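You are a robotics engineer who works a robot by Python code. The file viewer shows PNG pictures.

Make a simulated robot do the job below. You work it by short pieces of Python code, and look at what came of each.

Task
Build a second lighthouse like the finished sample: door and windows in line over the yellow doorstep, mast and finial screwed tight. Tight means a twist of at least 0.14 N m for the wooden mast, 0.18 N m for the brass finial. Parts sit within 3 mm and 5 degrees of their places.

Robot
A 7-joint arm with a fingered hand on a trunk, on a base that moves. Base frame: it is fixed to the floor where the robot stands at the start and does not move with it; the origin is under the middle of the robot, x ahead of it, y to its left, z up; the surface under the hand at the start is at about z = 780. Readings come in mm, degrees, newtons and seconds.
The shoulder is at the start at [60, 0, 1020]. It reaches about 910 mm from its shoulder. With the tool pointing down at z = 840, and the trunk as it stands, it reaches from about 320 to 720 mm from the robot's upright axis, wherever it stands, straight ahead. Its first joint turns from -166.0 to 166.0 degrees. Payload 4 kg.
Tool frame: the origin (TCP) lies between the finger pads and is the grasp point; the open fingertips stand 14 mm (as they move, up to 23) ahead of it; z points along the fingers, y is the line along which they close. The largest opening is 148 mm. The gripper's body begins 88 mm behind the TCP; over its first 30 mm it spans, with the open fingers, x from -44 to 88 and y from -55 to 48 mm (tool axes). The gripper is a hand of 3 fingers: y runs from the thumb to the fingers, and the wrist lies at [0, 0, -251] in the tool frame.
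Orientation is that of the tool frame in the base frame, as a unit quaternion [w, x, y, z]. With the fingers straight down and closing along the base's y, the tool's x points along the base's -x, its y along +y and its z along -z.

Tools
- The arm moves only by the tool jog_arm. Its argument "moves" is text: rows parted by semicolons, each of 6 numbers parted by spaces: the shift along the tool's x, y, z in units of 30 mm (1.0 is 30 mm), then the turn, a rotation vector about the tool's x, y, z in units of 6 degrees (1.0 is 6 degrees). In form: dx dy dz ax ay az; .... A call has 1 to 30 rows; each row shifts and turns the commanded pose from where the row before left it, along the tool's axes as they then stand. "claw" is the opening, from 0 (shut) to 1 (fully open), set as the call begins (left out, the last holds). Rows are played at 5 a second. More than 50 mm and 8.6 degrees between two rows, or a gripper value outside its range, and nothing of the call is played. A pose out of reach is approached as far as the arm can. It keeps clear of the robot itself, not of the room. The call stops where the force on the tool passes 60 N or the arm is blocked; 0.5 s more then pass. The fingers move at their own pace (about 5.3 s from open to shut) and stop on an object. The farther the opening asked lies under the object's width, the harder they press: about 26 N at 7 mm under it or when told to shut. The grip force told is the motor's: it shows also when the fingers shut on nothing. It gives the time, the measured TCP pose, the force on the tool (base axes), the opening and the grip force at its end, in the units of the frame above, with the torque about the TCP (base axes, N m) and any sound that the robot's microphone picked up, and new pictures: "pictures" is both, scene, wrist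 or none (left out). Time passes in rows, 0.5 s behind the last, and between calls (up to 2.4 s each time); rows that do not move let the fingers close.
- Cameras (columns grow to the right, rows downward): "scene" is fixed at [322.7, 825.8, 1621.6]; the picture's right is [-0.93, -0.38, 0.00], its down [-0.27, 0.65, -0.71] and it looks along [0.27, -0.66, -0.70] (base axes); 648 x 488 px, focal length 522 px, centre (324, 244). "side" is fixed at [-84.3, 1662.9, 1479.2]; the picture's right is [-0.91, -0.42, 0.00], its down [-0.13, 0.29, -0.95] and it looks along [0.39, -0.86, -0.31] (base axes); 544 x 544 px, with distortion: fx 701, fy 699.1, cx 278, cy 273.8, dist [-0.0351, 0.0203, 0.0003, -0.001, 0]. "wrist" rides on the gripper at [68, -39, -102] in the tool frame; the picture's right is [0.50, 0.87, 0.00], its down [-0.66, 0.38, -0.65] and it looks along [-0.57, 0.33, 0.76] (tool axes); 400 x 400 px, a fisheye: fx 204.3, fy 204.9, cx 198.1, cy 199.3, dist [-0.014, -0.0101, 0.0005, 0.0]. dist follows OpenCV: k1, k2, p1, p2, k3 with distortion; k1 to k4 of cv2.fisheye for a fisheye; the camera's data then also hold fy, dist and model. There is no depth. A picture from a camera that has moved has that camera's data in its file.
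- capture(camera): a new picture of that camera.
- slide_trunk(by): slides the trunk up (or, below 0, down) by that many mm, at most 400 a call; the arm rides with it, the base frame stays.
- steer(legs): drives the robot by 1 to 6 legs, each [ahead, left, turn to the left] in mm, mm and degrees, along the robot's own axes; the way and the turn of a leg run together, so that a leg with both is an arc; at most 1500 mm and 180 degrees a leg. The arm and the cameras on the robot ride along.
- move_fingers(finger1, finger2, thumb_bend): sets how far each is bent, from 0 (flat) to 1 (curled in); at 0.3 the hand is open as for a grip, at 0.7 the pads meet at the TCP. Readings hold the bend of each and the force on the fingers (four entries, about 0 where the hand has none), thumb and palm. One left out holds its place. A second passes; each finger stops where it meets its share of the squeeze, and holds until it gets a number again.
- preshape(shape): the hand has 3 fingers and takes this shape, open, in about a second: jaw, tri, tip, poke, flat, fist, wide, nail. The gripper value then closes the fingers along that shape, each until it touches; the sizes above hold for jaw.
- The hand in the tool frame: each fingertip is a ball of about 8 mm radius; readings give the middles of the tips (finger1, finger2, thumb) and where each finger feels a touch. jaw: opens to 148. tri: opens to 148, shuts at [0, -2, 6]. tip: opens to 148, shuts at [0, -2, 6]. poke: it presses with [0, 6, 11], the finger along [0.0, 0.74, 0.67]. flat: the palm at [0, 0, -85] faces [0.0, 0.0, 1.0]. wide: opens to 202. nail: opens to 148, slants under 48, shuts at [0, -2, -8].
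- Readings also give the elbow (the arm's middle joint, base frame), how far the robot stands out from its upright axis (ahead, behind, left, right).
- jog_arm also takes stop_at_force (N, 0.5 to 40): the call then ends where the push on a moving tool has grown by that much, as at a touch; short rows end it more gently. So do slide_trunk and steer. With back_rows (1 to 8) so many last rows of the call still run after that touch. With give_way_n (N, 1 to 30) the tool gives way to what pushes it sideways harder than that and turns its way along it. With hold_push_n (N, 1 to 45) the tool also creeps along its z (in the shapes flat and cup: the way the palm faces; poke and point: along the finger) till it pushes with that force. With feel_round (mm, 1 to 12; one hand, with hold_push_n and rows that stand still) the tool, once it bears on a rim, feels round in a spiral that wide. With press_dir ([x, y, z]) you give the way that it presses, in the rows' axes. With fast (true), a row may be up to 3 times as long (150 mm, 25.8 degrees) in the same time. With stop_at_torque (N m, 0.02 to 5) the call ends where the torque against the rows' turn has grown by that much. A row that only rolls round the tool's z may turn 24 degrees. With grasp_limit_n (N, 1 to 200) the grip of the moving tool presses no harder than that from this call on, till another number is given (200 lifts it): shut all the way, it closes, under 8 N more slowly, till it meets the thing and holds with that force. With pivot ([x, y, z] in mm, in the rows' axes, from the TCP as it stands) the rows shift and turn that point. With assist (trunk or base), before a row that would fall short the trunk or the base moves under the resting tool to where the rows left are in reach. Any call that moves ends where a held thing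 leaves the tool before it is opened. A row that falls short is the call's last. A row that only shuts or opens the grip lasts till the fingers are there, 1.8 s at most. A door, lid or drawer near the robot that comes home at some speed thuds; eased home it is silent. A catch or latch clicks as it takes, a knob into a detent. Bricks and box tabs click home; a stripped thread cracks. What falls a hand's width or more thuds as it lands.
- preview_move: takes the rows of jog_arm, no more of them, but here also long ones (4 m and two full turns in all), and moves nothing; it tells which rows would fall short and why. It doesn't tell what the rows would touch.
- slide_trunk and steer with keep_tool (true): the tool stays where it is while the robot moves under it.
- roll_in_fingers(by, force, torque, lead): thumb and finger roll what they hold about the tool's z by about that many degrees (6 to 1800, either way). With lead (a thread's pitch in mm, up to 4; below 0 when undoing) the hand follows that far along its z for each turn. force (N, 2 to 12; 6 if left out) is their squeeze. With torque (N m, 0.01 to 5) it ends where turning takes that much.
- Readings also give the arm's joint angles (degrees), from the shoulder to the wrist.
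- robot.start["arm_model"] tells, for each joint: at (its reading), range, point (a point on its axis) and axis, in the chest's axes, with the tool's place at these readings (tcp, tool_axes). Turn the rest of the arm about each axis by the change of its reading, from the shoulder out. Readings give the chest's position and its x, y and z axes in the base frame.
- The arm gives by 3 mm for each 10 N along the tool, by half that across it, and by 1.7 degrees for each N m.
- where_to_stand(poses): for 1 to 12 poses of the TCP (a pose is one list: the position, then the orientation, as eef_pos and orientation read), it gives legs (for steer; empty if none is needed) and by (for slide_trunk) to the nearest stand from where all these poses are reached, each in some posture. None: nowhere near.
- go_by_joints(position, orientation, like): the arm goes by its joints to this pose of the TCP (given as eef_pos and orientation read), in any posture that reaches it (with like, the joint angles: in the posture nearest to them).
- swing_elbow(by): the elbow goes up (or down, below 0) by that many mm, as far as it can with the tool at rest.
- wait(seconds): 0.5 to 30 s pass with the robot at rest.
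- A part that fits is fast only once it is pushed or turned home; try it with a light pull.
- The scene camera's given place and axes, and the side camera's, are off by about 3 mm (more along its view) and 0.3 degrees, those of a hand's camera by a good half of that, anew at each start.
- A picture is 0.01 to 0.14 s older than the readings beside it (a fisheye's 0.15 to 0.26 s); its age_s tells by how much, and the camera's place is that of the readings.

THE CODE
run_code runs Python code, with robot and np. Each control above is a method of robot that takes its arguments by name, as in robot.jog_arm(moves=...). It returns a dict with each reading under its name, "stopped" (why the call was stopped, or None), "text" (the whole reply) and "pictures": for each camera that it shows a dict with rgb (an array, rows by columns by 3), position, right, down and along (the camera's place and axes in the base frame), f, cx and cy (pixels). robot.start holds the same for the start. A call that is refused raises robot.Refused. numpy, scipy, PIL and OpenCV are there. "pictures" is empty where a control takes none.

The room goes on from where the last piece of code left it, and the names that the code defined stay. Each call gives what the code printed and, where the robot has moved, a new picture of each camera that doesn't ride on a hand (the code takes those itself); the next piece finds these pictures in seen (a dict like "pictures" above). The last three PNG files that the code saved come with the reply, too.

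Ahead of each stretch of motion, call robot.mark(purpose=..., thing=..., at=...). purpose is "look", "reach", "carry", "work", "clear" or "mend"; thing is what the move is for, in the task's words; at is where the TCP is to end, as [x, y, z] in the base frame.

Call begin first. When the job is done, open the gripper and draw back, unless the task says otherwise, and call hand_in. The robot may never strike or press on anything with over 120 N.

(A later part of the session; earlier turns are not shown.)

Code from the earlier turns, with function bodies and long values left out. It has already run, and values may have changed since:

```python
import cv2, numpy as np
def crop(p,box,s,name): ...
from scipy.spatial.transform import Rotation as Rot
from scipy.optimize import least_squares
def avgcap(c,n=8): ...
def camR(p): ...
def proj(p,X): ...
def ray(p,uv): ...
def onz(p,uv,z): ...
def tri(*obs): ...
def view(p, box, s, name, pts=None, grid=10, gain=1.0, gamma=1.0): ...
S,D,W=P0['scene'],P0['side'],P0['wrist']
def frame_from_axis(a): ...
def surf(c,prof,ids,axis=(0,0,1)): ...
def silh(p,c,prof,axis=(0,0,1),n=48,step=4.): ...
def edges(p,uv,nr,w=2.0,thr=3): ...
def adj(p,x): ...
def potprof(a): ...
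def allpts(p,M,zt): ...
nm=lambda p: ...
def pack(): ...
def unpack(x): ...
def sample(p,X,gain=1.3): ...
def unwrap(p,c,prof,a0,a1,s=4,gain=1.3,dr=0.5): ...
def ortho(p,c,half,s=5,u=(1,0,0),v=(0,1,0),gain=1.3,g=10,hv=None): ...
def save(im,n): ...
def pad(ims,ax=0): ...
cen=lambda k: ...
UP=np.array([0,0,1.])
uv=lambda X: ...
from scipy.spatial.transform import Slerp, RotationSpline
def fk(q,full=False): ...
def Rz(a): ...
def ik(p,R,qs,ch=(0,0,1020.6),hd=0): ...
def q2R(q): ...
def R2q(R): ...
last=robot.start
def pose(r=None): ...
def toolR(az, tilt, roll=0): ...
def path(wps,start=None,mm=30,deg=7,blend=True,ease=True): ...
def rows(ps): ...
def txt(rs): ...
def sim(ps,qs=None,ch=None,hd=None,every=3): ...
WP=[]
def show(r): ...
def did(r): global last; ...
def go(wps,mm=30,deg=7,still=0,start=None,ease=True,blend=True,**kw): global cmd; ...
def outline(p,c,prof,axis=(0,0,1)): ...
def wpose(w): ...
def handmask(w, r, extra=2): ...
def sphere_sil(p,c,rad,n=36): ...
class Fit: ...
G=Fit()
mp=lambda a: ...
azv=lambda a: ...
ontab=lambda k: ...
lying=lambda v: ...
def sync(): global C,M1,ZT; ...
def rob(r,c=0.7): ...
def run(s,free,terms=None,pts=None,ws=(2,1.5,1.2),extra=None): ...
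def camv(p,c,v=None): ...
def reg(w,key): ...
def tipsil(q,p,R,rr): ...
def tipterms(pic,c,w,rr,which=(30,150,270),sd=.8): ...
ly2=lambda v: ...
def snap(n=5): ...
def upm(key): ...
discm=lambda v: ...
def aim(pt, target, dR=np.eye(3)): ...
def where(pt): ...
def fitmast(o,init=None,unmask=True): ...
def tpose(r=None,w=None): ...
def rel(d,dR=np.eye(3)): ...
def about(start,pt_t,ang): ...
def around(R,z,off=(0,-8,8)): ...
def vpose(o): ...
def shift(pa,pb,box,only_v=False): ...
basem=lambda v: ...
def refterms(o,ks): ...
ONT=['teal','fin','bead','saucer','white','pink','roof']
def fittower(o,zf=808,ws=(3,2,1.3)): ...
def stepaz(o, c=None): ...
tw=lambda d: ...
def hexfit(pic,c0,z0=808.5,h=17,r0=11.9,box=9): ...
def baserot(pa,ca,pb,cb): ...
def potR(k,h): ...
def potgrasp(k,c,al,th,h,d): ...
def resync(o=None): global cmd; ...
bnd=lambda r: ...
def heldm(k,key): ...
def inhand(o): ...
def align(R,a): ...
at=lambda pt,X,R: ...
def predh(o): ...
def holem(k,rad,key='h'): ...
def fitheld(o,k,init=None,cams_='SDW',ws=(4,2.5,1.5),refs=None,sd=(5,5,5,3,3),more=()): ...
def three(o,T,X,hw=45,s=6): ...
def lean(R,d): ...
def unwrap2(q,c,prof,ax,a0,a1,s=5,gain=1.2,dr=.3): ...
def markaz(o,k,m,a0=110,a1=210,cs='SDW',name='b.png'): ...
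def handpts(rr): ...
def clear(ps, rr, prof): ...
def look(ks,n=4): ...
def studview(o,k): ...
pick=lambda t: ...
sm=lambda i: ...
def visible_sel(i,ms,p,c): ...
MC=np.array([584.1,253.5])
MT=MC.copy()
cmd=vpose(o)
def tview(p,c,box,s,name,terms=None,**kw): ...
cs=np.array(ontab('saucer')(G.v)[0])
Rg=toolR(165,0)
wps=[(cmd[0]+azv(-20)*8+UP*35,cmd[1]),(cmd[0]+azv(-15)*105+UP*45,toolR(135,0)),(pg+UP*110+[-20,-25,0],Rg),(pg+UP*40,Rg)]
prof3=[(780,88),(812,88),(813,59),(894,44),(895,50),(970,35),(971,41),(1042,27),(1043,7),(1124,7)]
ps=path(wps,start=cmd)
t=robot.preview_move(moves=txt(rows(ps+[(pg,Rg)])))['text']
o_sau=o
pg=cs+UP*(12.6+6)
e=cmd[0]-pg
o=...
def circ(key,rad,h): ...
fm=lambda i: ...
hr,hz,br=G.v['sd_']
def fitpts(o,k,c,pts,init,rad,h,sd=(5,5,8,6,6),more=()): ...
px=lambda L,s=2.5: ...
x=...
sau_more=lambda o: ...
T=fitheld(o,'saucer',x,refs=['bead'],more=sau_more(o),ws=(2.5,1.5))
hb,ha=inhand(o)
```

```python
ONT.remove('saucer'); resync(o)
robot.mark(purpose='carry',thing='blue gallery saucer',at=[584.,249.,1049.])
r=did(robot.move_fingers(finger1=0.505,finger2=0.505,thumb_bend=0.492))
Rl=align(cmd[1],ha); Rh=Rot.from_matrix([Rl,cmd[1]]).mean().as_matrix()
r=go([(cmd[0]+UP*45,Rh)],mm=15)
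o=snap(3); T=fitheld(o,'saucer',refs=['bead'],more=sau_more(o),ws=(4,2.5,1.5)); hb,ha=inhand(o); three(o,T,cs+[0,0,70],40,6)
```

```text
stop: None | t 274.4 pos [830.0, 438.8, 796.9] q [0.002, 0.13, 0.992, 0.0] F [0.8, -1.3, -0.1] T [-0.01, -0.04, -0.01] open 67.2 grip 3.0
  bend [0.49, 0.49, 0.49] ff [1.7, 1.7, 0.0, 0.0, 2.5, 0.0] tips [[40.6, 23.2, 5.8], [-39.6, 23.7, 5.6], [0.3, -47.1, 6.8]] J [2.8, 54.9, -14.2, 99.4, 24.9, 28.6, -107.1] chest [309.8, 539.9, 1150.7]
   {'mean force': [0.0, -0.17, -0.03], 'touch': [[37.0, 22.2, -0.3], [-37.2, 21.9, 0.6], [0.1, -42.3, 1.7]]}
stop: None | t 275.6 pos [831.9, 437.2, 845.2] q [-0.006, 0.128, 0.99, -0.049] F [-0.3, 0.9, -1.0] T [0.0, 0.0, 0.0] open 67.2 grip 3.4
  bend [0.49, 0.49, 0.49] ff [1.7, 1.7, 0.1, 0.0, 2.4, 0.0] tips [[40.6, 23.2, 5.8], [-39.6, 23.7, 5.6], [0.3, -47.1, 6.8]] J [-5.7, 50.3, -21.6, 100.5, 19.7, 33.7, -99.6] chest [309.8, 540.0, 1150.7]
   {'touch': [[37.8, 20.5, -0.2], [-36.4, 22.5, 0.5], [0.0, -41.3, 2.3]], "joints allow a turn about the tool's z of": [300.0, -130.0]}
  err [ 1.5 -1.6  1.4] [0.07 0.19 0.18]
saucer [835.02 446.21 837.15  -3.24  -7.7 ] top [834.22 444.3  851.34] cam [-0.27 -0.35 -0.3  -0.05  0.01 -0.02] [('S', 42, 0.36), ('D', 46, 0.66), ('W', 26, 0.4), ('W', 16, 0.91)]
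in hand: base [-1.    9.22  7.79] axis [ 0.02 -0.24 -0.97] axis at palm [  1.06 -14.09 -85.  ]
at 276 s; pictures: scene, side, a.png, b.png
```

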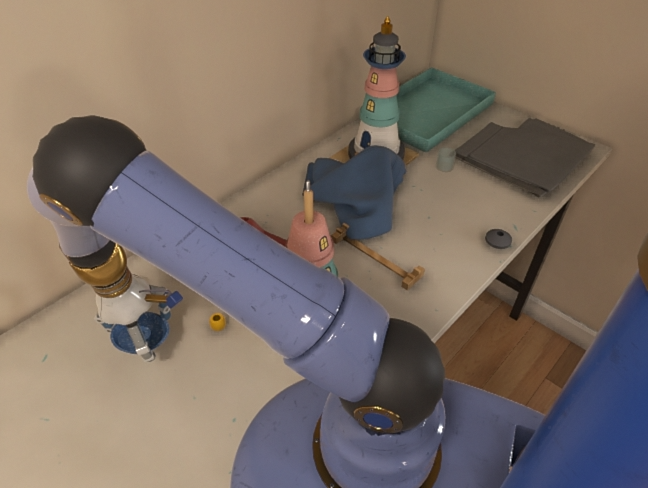

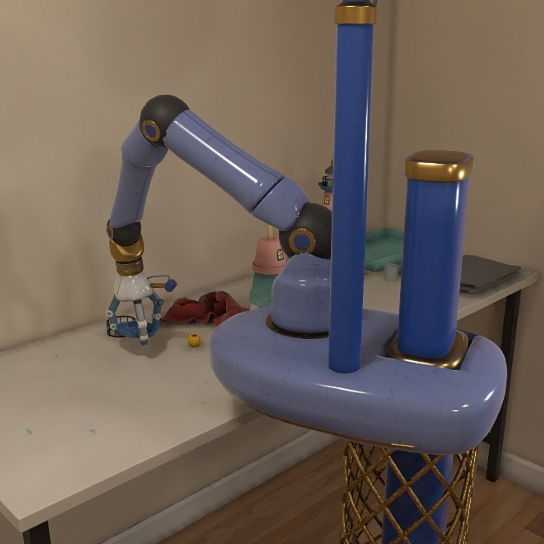

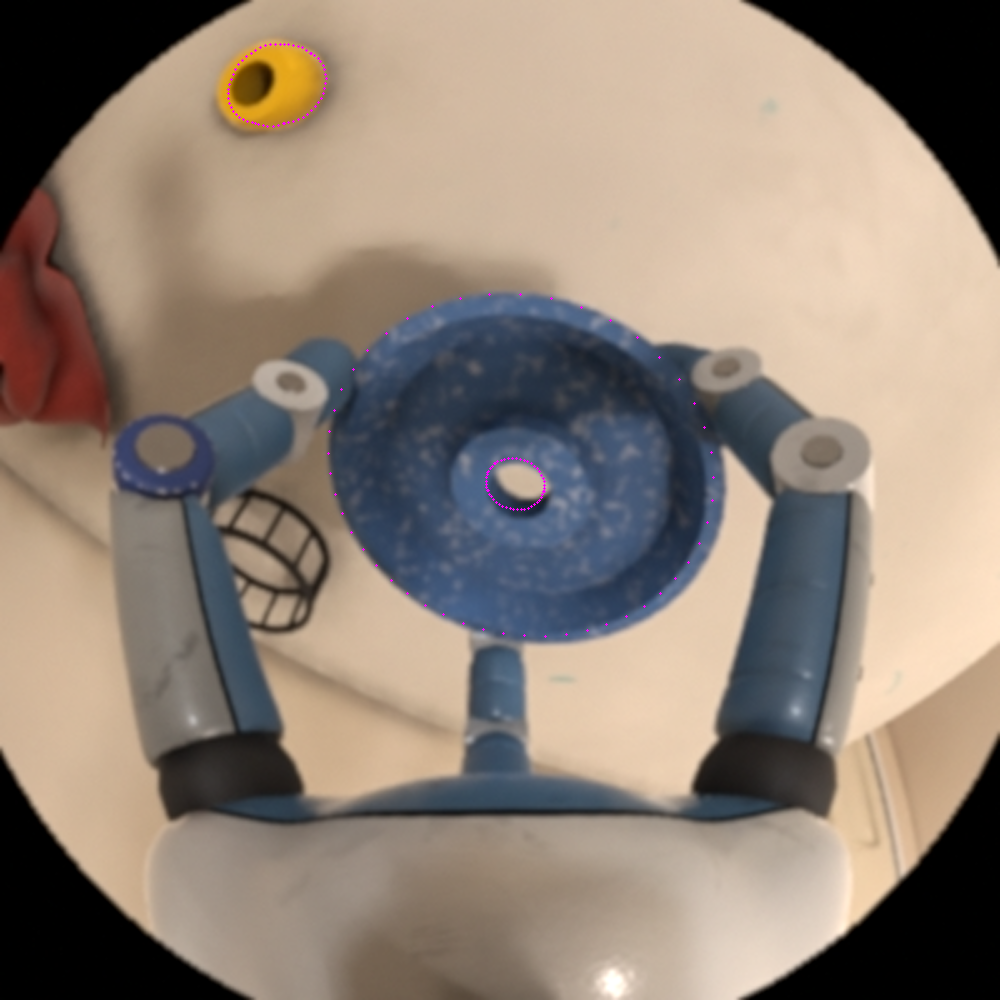

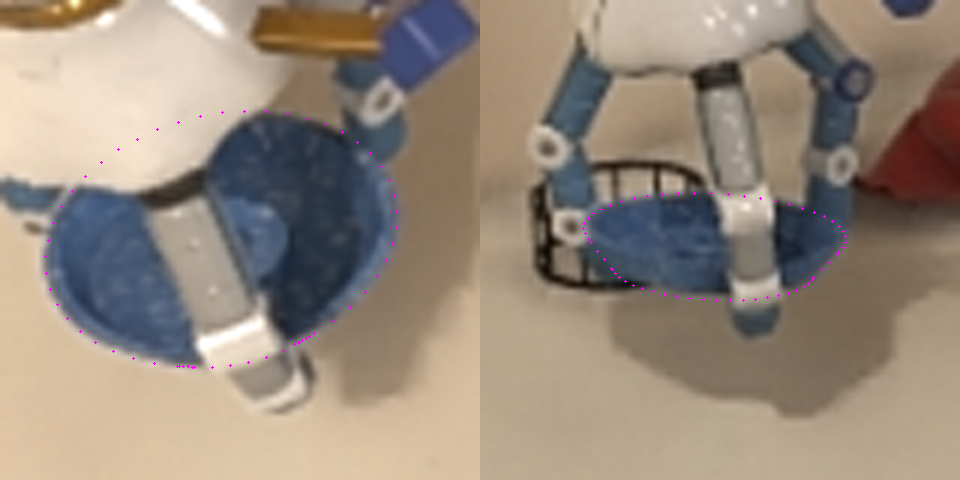

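```python
x=fitpts(o,'saucer','W',px([(505,292),(329,450),(550,642),(724,485),(400,320),(620,320),(390,580),(680,585)]),G.v['h'],49.5,14.3,more=[(px([(491,487),(550,492),(522,517)]),hr,hz)]); print(x)
T=fitheld(o,'saucer',x,refs=[],more=sau_more(o)[1:],ws=(2,1.5)); hb,ha=inhand(o); three(o,T,cs+[0,0,70],40,6)
for t in last['fingertips']:
    d=np.array(t)-hb; print('tip radial, height',np.linalg.norm(d-ha*(d@ha)),d@ha)
```

```text
[833.29 447.26 840.4   -2.76  -8.54]
saucer [832.66 448.01 840.11  -1.72  -9.32] top [832.24 445.7  854.25] cam [ 0.34 -1.14  0.44 -0.1  -0.02  0.01] [('S', 43, 0.31), ('D', 46, 0.55), ('W', 28, 0.15), ('W', 45, 0.23)]
in hand: base [1.21 9.56 3.58] axis [-0.01 -0.26 -0.96] axis at palm [  0.29 -14.63 -85.  ]
tip radial, height 41.28969707512607 -6.125244416641435
tip radial, height 42.91549112631772 -5.258422882720735
tip radial, height 55.51523177989824 11.835553783528386
at 276 s; pictures: a.png, b.png
```

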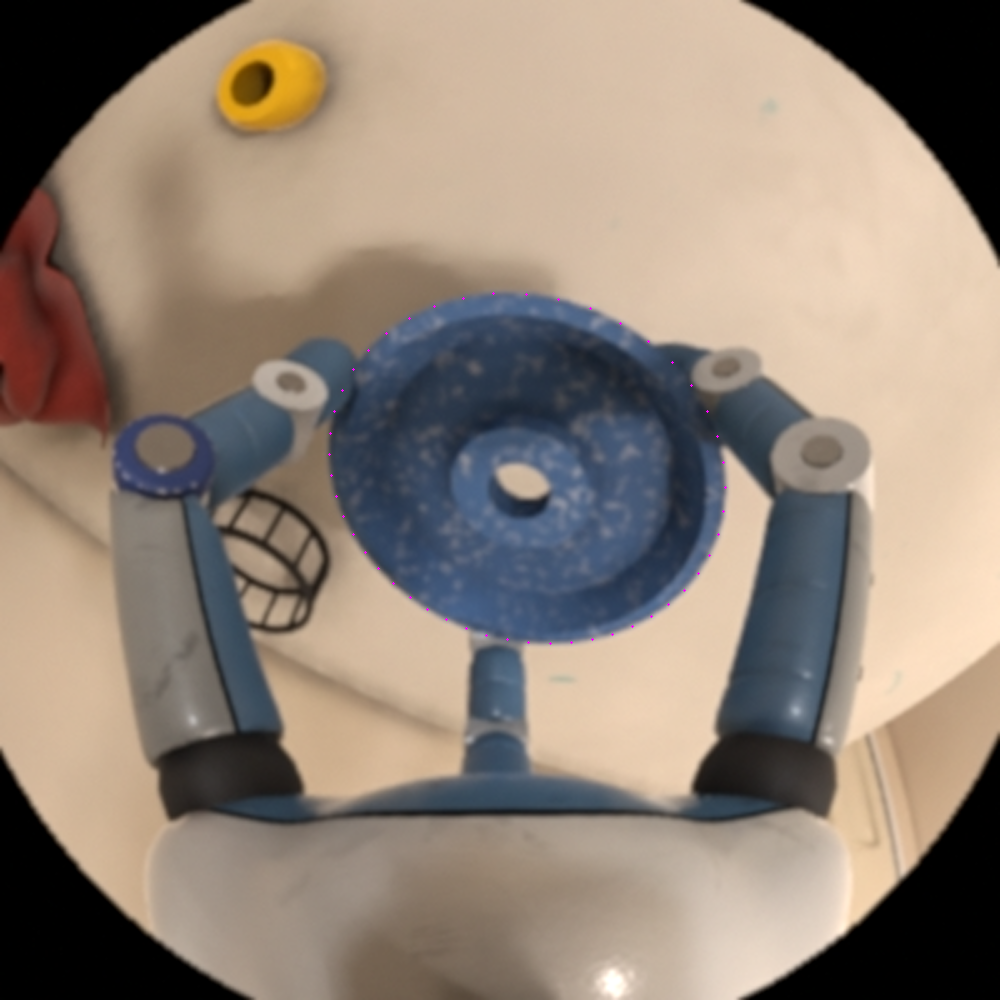

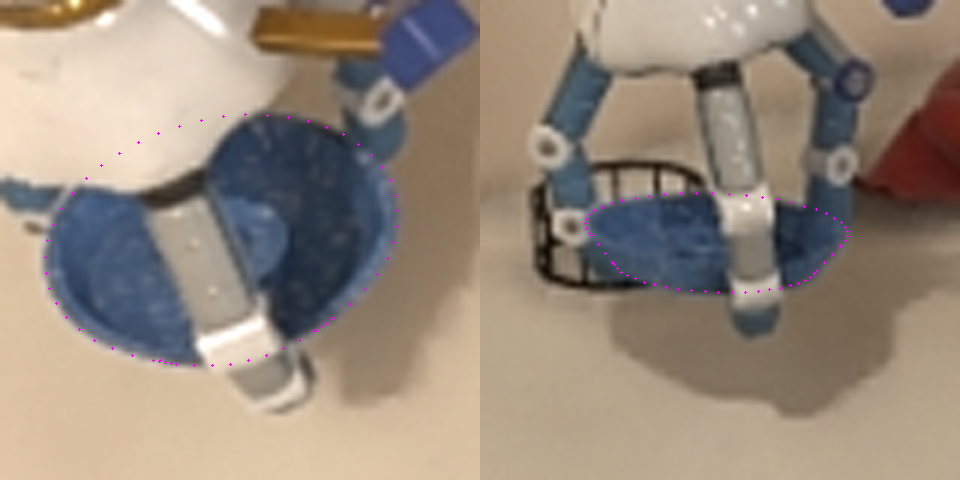

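```python
resync(); pg=cs+UP*(9.6+6)+Rg@[0,1.5,0]
robot.mark(purpose='mend',thing='blue gallery saucer',at=[float(x) for x in pg])
r=go([(pg+UP*6,Rg)],mm=14); resync(); print(cmd[0])
r=go([(pg,Rg)],mm=2,ease=False,stop_at_force=3)
r=did(robot.move_fingers(finger1=bnd(59),finger2=bnd(59),thumb_bend=bnd(59)))
o=snap(3); T=fitheld(o,'saucer',np.r_[cs+Rg@[0,2,0],0,0],refs=[],more=sau_more(o)[1:],ws=(6,4,2,1.5)); hb,ha=inhand(o); three(o,T,cs+[0,0,30],40,6); print(tpose()[0])
```

```text
stop: None | t 277.0 pos [830.1, 437.9, 798.9] q [0.0, 0.132, 0.991, -0.001] F [-0.3, -0.5, -0.3] T [-0.01, -0.02, -0.02] open 67.2 grip 3.2
  bend [0.49, 0.49, 0.49] ff [1.9, 1.7, 0.1, 0.1, 2.4, 0.1] tips [[40.6, 23.2, 5.8], [-39.6, 23.7, 5.6], [0.3, -47.1, 6.8]] J [2.0, 54.8, -15.0, 99.2, 25.2, 29.3, -106.9] chest [309.8, 540.0, 1150.4]
   {'touch': [[36.2, 21.9, 0.1], [-36.8, 21.8, 0.7], [0.4, -42.3, 3.0]], "joints allow a turn about the tool's z of": [310.0, -130.0]}
  err [-1.  -0.5 -2.8] [-0.11  0.01 -0.17]
[830.72 438.42 799.65]
stop: None | t 277.8 pos [831.4, 437.1, 794.9] q [-0.003, 0.132, 0.991, 0.001] F [0.7, 0.8, 0.1] T [-0.01, -0.05, -0.01] open 67.2 grip 3.3
  bend [0.49, 0.49, 0.49] ff [1.7, 1.7, 0.1, 0.0, 2.4, 0.1] tips [[40.6, 23.2, 5.8], [-39.6, 23.7, 5.6], [0.3, -47.1, 6.8]] J [2.6, 55.4, -14.6, 98.6, 25.3, 29.6, -107.2] chest [309.8, 540.0, 1150.4]
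   {'touch': [[36.5, 21.3, -0.3], [-37.7, 22.1, 1.1], [-0.7, -41.9, 1.4]], "joints allow a turn about the tool's z of": [310.0, -130.0]}
  err [ 0.3 -1.3 -0.8] [ 0.16  0.33 -0.17]
stop: None | t 278.9 pos [831.7, 437.0, 794.8] q [-0.003, 0.132, 0.991, 0.001] F [1.1, 0.0, -0.7] T [0.0, 0.01, 0.01] open 89.2 grip 0.0
  bend [0.42, 0.42, 0.42] ff [0.0, 0.1, 0.0, 0.1, 0.1, 0.0] tips [[52.1, 30.6, 6.4], [-50.4, 29.7, 5.4], [-0.2, -60.3, 6.3]] J [2.7, 55.4, -14.6, 98.6, 25.3, 29.6, -107.2] chest [309.8, 539.9, 1150.4]
   {'mean force': [0.03, 0.02, -0.27]}
saucer [832.34 442.64 781.06  -0.09  -0.02] top [832.32 442.63 795.39] cam [0.07 0.28 0.41 0.03 0.   0.01] [('S', 40, 0.35), ('D', 48, 0.43), ('W', 40, 0.17), ('W', 47, 0.23)]
in hand: base [ 0.79  4.42 15.55] axis [ 0.01  0.   -1.  ] axis at palm [  1.29   4.52 -85.  ]
[831.56 437.39 795.78]
at 279 s; pictures: scene, side, a.png, b.png
```

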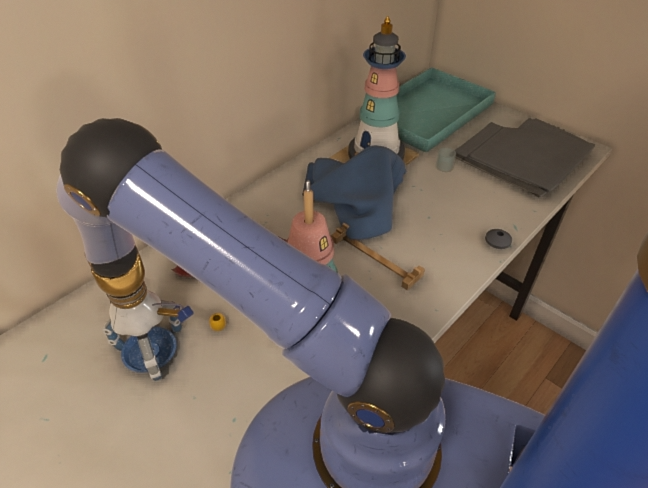

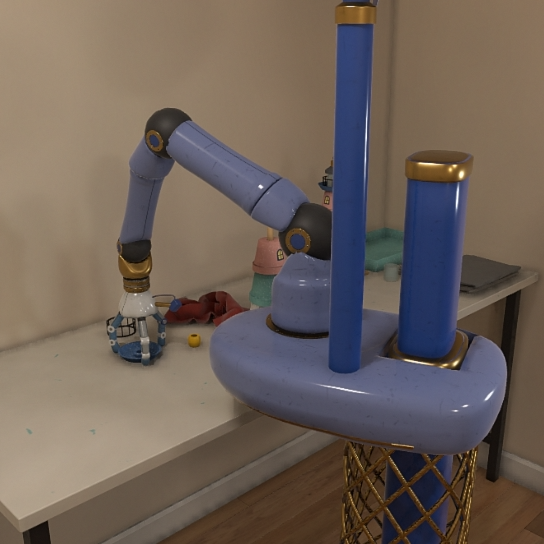

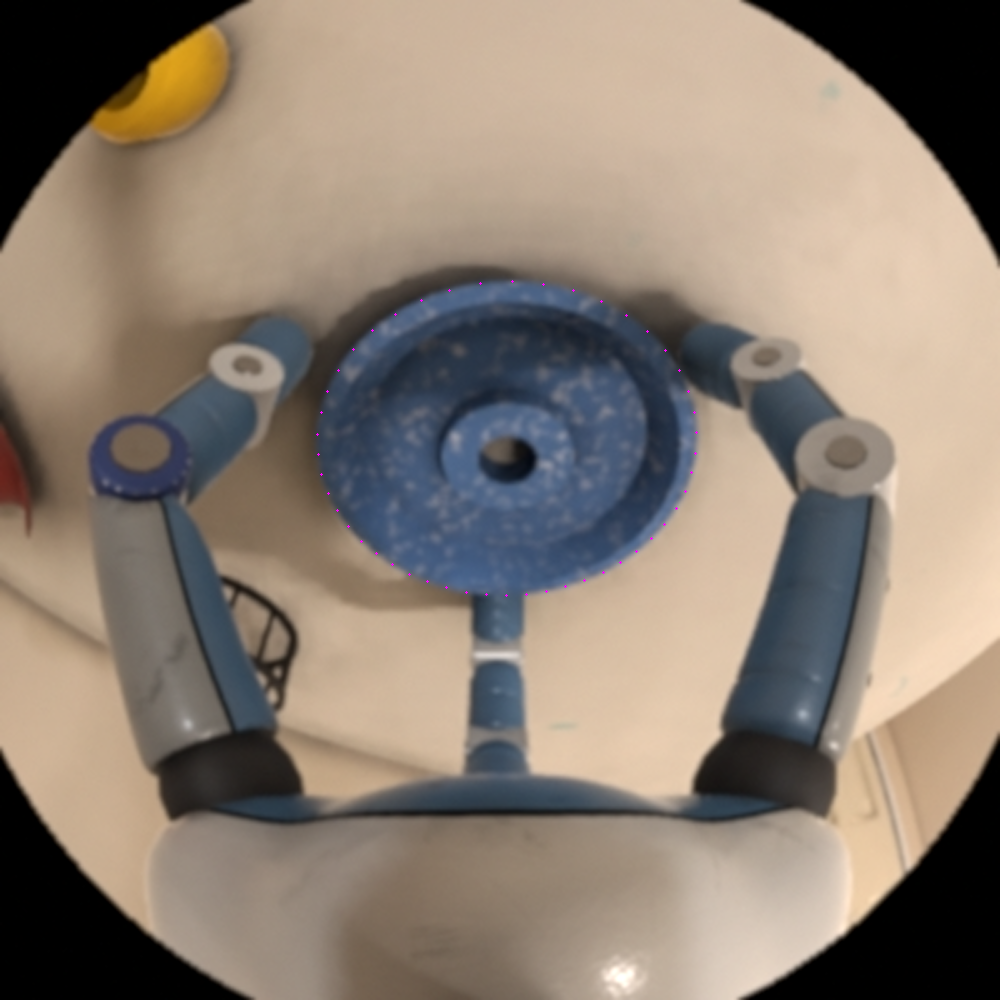

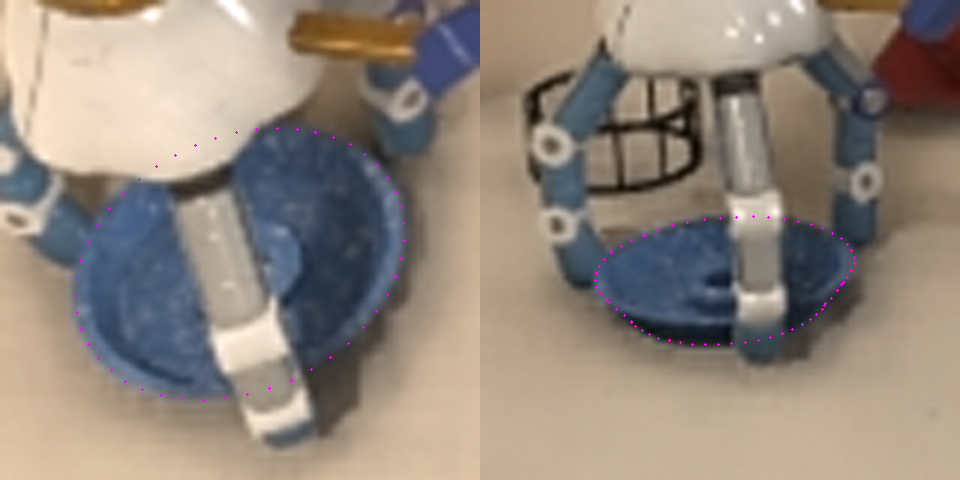

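```python
r=go([rel(Rg@[.7,5.0,0.4])],mm=3,ease=False,stop_at_force=3)
r=did(robot.move_fingers(finger1=bnd(50),finger2=bnd(50),thumb_bend=bnd(49)))
o=snap(3); T=fitheld(o,'saucer',np.r_[tpose()[0]-UP*9,0,0],refs=[],more=sau_more(o)[1:],ws=(7,4,2,1.5),sd=(5,5,5,6,6)); hb,ha=inhand(o); three(o,T,cs+[0,0,30],40,6); print(tpose()[0])
def tipsrel():
    for t in last['fingertips']:
        d=np.array(t)-hb; print('tip radial, height %.1f %.1f'%(np.linalg.norm(d-ha*(d@ha)),d@ha))
tipsrel()
```

```text
stop: None | t 279.6 pos [831.1, 442.0, 795.8] q [-0.003, 0.132, 0.991, 0.001] F [0.7, 1.1, 0.4] T [0.0, 0.02, -0.02] open 89.2 grip 0.1
  bend [0.42, 0.42, 0.42] ff [0.0, 0.0, 0.0, 0.1, 0.0, 0.1] tips [[52.1, 30.6, 6.4], [-50.4, 28.3, 6.8], [-0.2, -60.3, 6.3]] J [2.2, 55.3, -14.5, 99.0, 25.4, 29.2, -106.8] chest [309.8, 540.0, 1150.4]
   {"joints allow a turn about the tool's z of": [310.0, -130.0]}
  err [-0.6 -1.4  0.5] [ 0.16  0.33 -0.17]
stop: None | t 280.9 pos [831.1, 442.1, 795.8] q [-0.002, 0.132, 0.991, 0.001] F [-0.3, 1.1, 0.3] T [0.01, -0.04, 0.01] open 67.6 grip 3.4
  bend [0.48, 0.47, 0.49] ff [1.8, 2.6, 0.1, 0.0, 2.8, 0.0] tips [[41.6, 24.2, 6.0], [-44.4, 24.6, 6.0], [-0.6, -47.3, 5.7]] J [2.2, 55.3, -14.4, 99.0, 25.4, 29.2, -106.8] chest [309.8, 539.9, 1150.4]
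   {'mean force': [0.27, 0.0, 0.03], 'touch': [[39.9, 23.0, -1.5], [-41.9, 23.6, 2.5], [-0.1, -42.0, -0.6]]}
saucer [835.95 448.33 784.87  -5.35  -6.59] top [834.63 446.7  799.05] cam [-0.14  0.7   0.07  0.06  0.01 -0.01] [('S', 33, 0.56), ('D', 25, 0.78), ('W', 29, 0.47), ('W', 37, 0.58)]
in hand: base [-2.97  7.57 12.64] axis [ 0.06 -0.13 -0.99] axis at palm [  3.17  -5.44 -85.  ]
[830.92 442.23 796.01]
tip radial, height 47.5 7.1
tip radial, height 45.2 1.7
tip radial, height 53.5 14.2
at 281 s; pictures: scene, side, a.png, b.png
```

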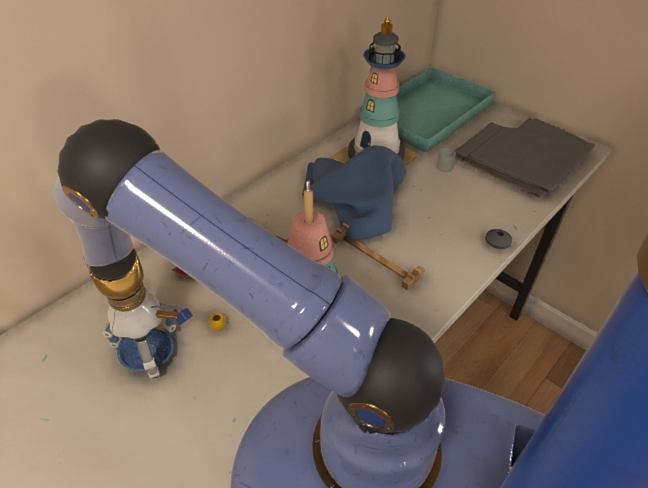

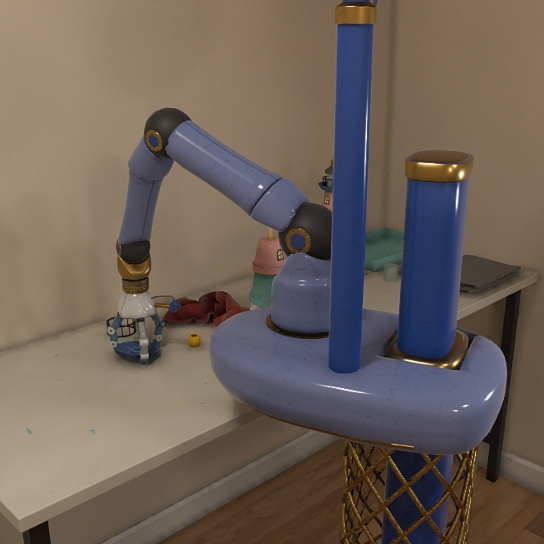

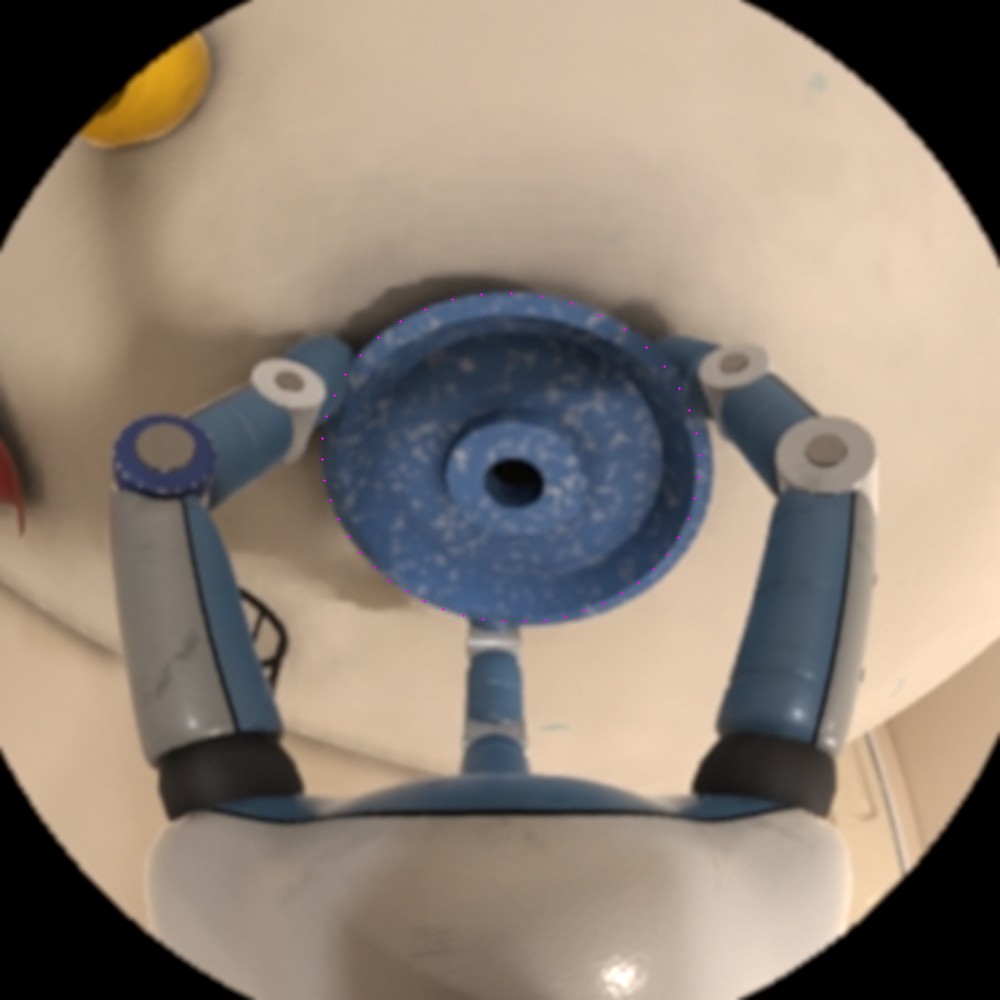

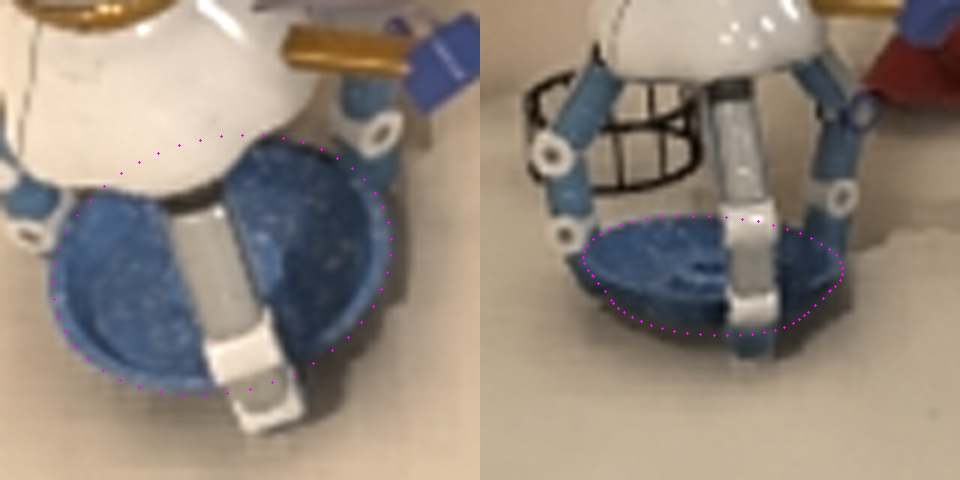

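```python
x=fitpts(o,'saucer','W',px([(505,293),(322,455),(530,625),(713,470),(400,320),(620,322),(380,568),(660,575)]),G.v['h']+[0,0,4,0,0],49.5,14.3,more=[(px([(485,481),(544,485),(514,458),(515,508)]),hr,hz)]); print(x)
T=fitheld(o,'saucer',x,refs=[],more=sau_more(o),ws=(2,1.5)); hb,ha=inhand(o); three(o,T,cs+[0,0,30],40,6); tipsrel()
```

```text
[832.94 449.17 789.69  -1.84  -7.79]
saucer [832.99 450.16 788.85  -2.43  -7.79] top [832.38 448.23 803.04] cam [ 0.56  0.27  0.7   0.02 -0.04  0.  ] [('S', 37, 0.48), ('D', 44, 0.57), ('W', 29, 0.27), ('W', 44, 0.87)]
in hand: base [-0.02  7.85  7.86] axis [ 0.01 -0.14 -0.99] axis at palm [  0.84  -5.14 -85.  ]
tip radial, height 44.8 -0.0
tip radial, height 47.5 -0.9
tip radial, height 54.3 9.8
at 281 s; pictures: a.png, b.png
```

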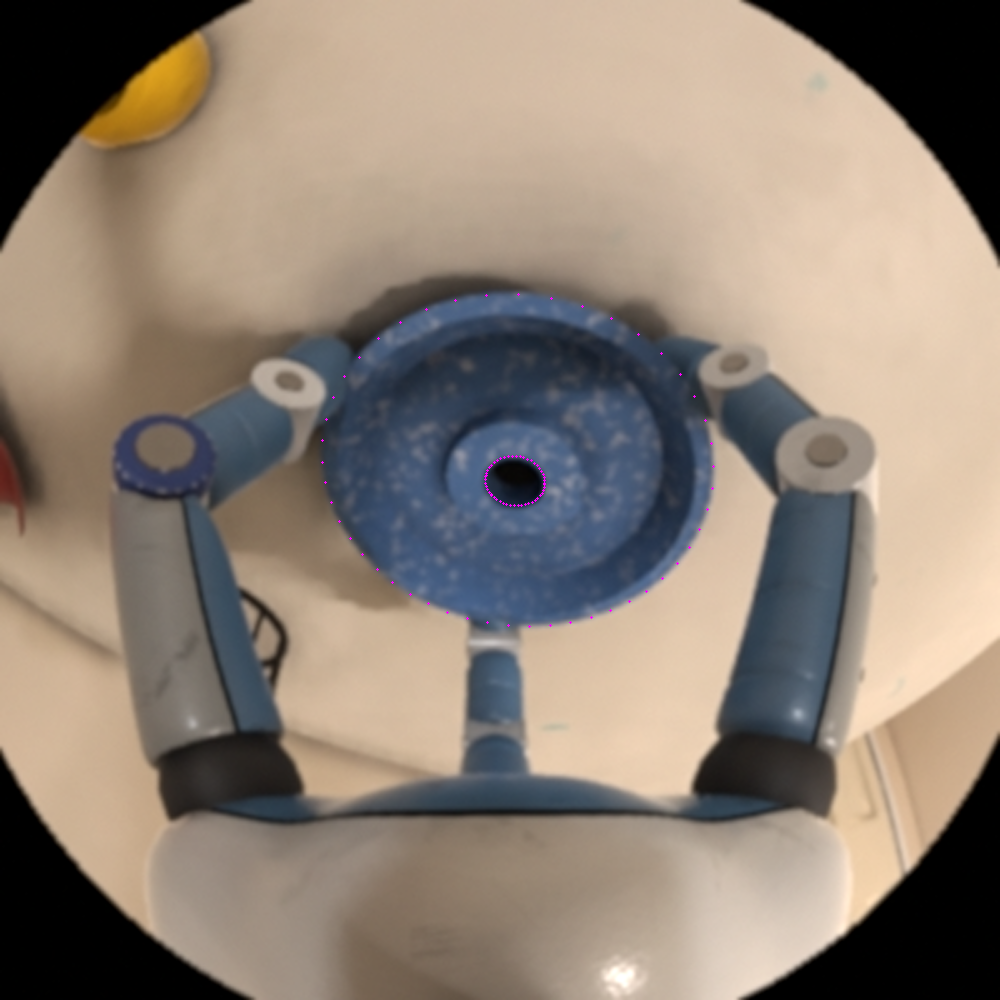

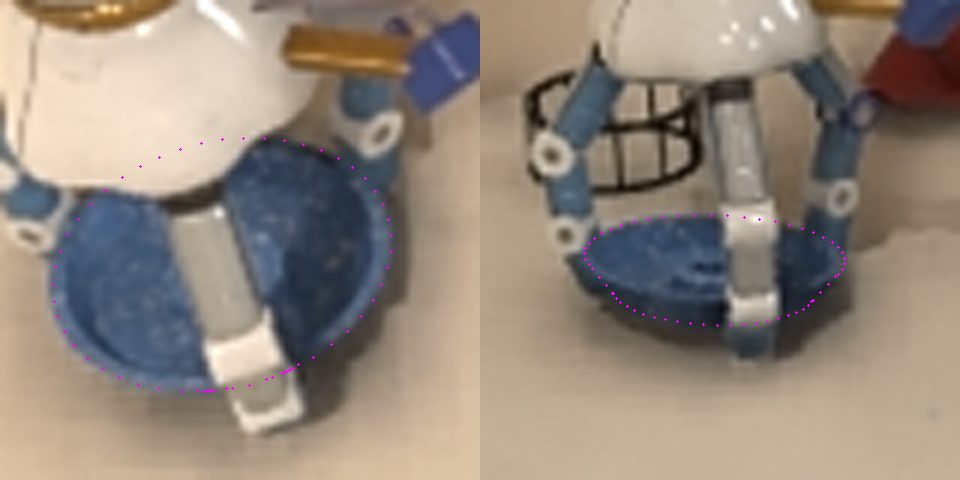

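```python
resync(); Rl=align(cmd[1],ha); Rh=Slerp([0,1],Rot.from_matrix([cmd[1],Rl]))(.85).as_matrix()
wps=[rel([0,0,25]),at(hb,[795,415,960],cmd[1]),at(hb,[680,325,1146],cmd[1]),at(hb,[*MT,1138],Rh)]
ps=path(wps,start=cmd,mm=24,deg=2.5); t=robot.preview_move(moves=txt(rows(ps)))['text']; print(len(ps),t,clear(ps,48,prof3))
cl=[(round(np.linalg.norm((p+R@hb)[:2]-MC)),round((p+R@hb)[2])) for p,R in ps]; print(cl)
if t.startswith('every') and all(z>1137 for d,z in cl if d<80):
    robot.mark(purpose='carry',thing='blue gallery saucer',at=[583.,247.,1050.])
    r=go(wps,mm=24,deg=2.5)
    o=snap(4); T=fitheld(o,'saucer',refs=['fin','bead','roof'],more=sau_more(o)[1:],ws=(3,2,1.5)); hb,ha=inhand(o); three(o,T,[*MC,1130],40,6); tipsrel()
```

```text
25 every row is in reach
fingertips at the last pose, as now bent (base frame): [[547.0, 280.0, 1137.0], [630.0, 257.0, 1136.0], [569.0, 201.0, 1145.0]] [164, 168, 170, 172, 172, 167, 161, 155, 149, 146, 145, 135, 129, 125, 125, 123, 109, 95, 79, 60, 42, 30, 28, 29, 30]
[(317, 788), (317, 800), (317, 824), (313, 847), (306, 870), (298, 892), (288, 914), (278, 935), (267, 957), (257, 978), (247, 1000), (236, 1021), (225, 1042), (213, 1063), (201, 1083), (187, 1102), (171, 1120), (153, 1135), (131, 1145), (107, 1146), (83, 1145), (59, 1144), (36, 1143), (12, 1140), (0, 1138)]
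stop: None | t 286.1 pos [582.1, 247.0, 1145.3] q [-0.01, 0.131, 0.99, -0.056] F [0.4, 0.4, -0.7] T [-0.01, -0.02, 0.01] open 67.6 grip 3.2
  bend [0.48, 0.48, 0.49] ff [1.8, 2.4, 0.0, 0.1, 2.8, 0.1] tips [[41.6, 24.2, 6.0], [-43.3, 24.1, 5.8], [-0.6, -47.3, 5.7]] J [12.7, -0.4, -38.5, 113.7, -6.5, 63.2, -122.3] chest [309.8, 539.6, 1152.7]
   {'touch': [[40.3, 22.2, -1.9], [-40.8, 22.1, -2.6], [0.1, -42.9, -1.0]], "joints allow a turn about the tool's z of": [290.0, -50.0]}
  err [-0.2  0.1 -1.4] [ 0.17 -0.24  0.12]
saucer [ 584.07  254.21 1137.7    -0.87   -1.82] top [ 583.85  253.75 1152.02] cam [ 0.65  0.03  1.09  0.11 -0.04 -0.07] [('S', 43, 0.45), ('D', 37, 0.5), ('W', 28, 0.17), ('W', 43, 0.28)]
in hand: base [-0.03  8.57  6.58] axis [ 0.01 -0.15 -0.99] axis at palm [  0.9   -5.39 -85.  ]
tip radial, height 44.5 -1.4
tip radial, height 45.9 -2.0
tip radial, height 55.1 9.3
at 286 s; pictures: scene, side, a.png, b.png
```

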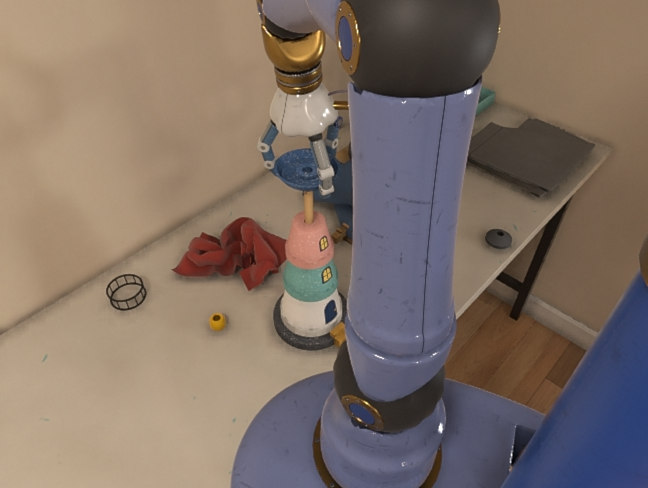

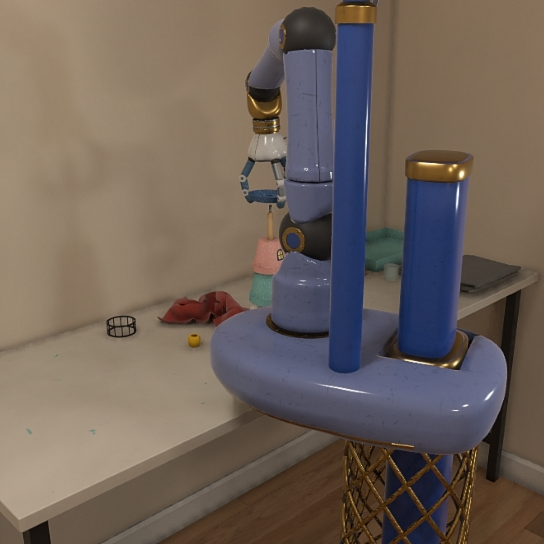

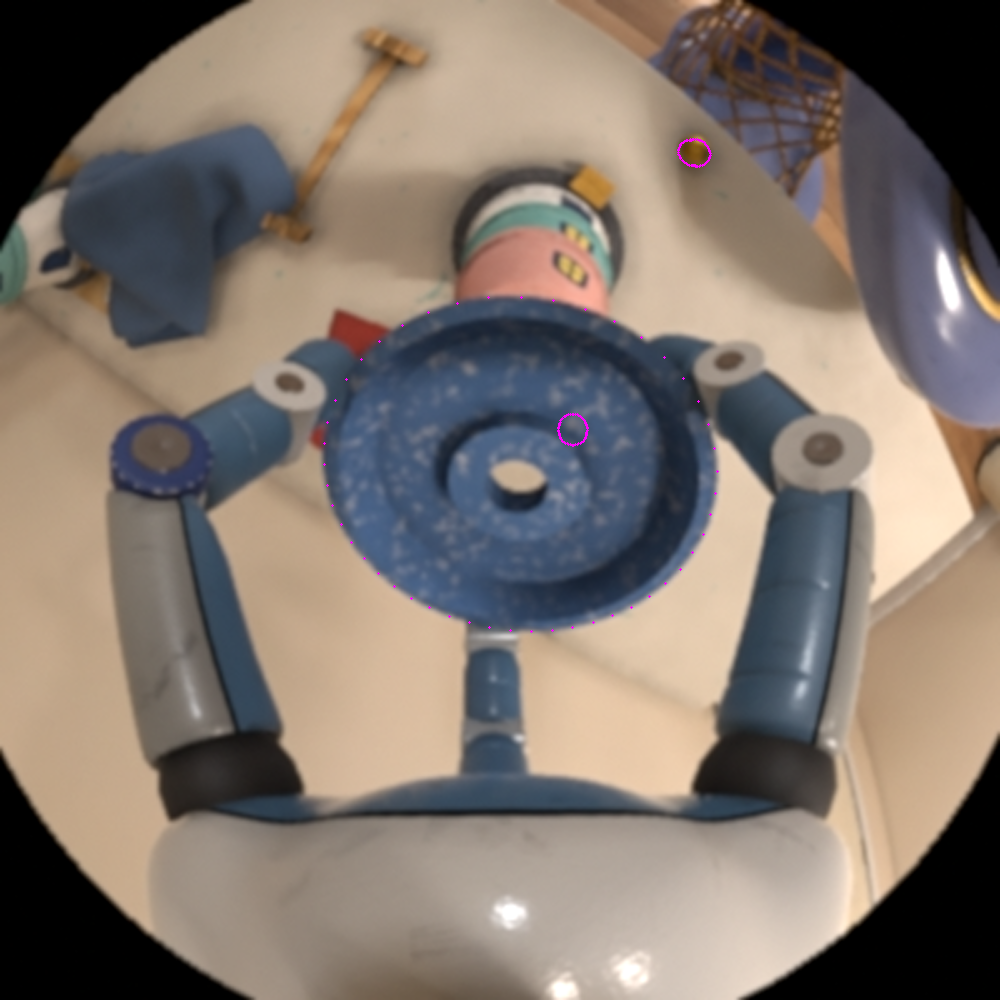

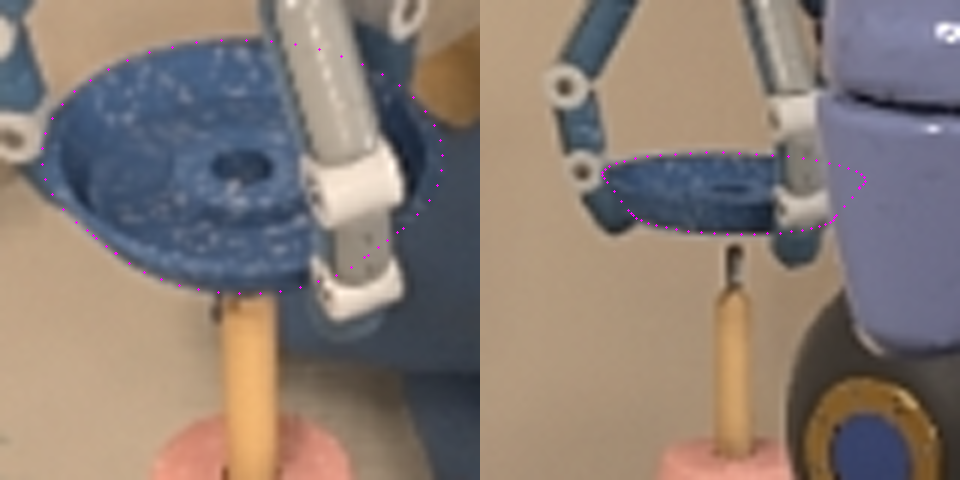

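```python
import inspect
print(cmd[0],G.v['h'],hb,ha,MT,MC)
print(last['text'])
o=snap(5); T=fitheld(o,'saucer',init=G.v['h'].copy(),cams_='SD',more=sau_more(o)); hb,ha=inhand(o)
three(o,T,[584,253,1130],45,6)
q=camv(o['W'],'W'); u=proj(q,[584,253,1140])[0].round().astype(int)
view(q,(u[0]-40,u[1]-40,u[0]+40,u[1]+40),10,'c.png',[outline(q,[*MT[:2],1104.5],[(3,0),(3,19)])],grid=0,gain=1.3);
```

```text
[ 582.35  246.85 1146.73] [ 584.07  254.21 1137.7    -0.87   -1.82] [-0.03  8.57  6.58] [ 0.01 -0.15 -0.99] [584.1 253.5] [584.1 253.5]
time_s: 286.1
eef_pos: [582.1, 247.0, 1145.3]
orientation: [-0.01, 0.131, 0.99, -0.056]
ft_force: [0.4, 0.4, -0.7]
torque: [-0.01, -0.02, 0.01]
opening: 67.6
finger_force: 3.2
shape: fingers
bend: [0.48, 0.48, 0.49]
finger forces: [1.8, 2.4, 0.0, 0.1, 2.8, 0.1]
fingertips: [[41.6, 24.2, 6.0], [-43.3, 24.1, 5.8], [-0.6, -47.3, 5.7]]
touch: [[40.3, 22.2, -1.9], [-40.8, 22.1, -2.6], [0.1, -42.9, -1.0]]
joint angles: [12.7, -0.4, -38.5, 113.7, -6.5, 63.2, -122.3]
elbow: [393.1, 513.3, 1487.8]
joints allow a turn about the tool's z of: [290.0, -50.0]
trunk travel left (down, up): [-586.0, 4.0]
robot x, y, heading: [306.8, 539.0, 0.8]
stands out: [346.0, 300.0, 327.0, 371.0]
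chest position: [309.8, 539.6, 1152.7]
chest axes: [[0.9998, 0.018, 0.0], [-0.018, 0.9998, 0.0001], [0.0, -0.0001, 1.0]]
saucer [ 584.1   254.28 1137.8    -0.81   -1.73] top [ 583.9   253.85 1152.12] cam [ 0.66 -0.01  1.03  0.11 -0.04 -0.08] [('S', 44, 0.48), ('D', 38, 0.54), ('W', 41, 0.63), ('W', 43, 0.34)]
in hand: base [-0.12  8.65  6.49] axis [ 0.01 -0.15 -0.99] axis at palm [  0.75  -5.12 -85.  ]
at 286 s; pictures: a.png, b.png, c.png
```

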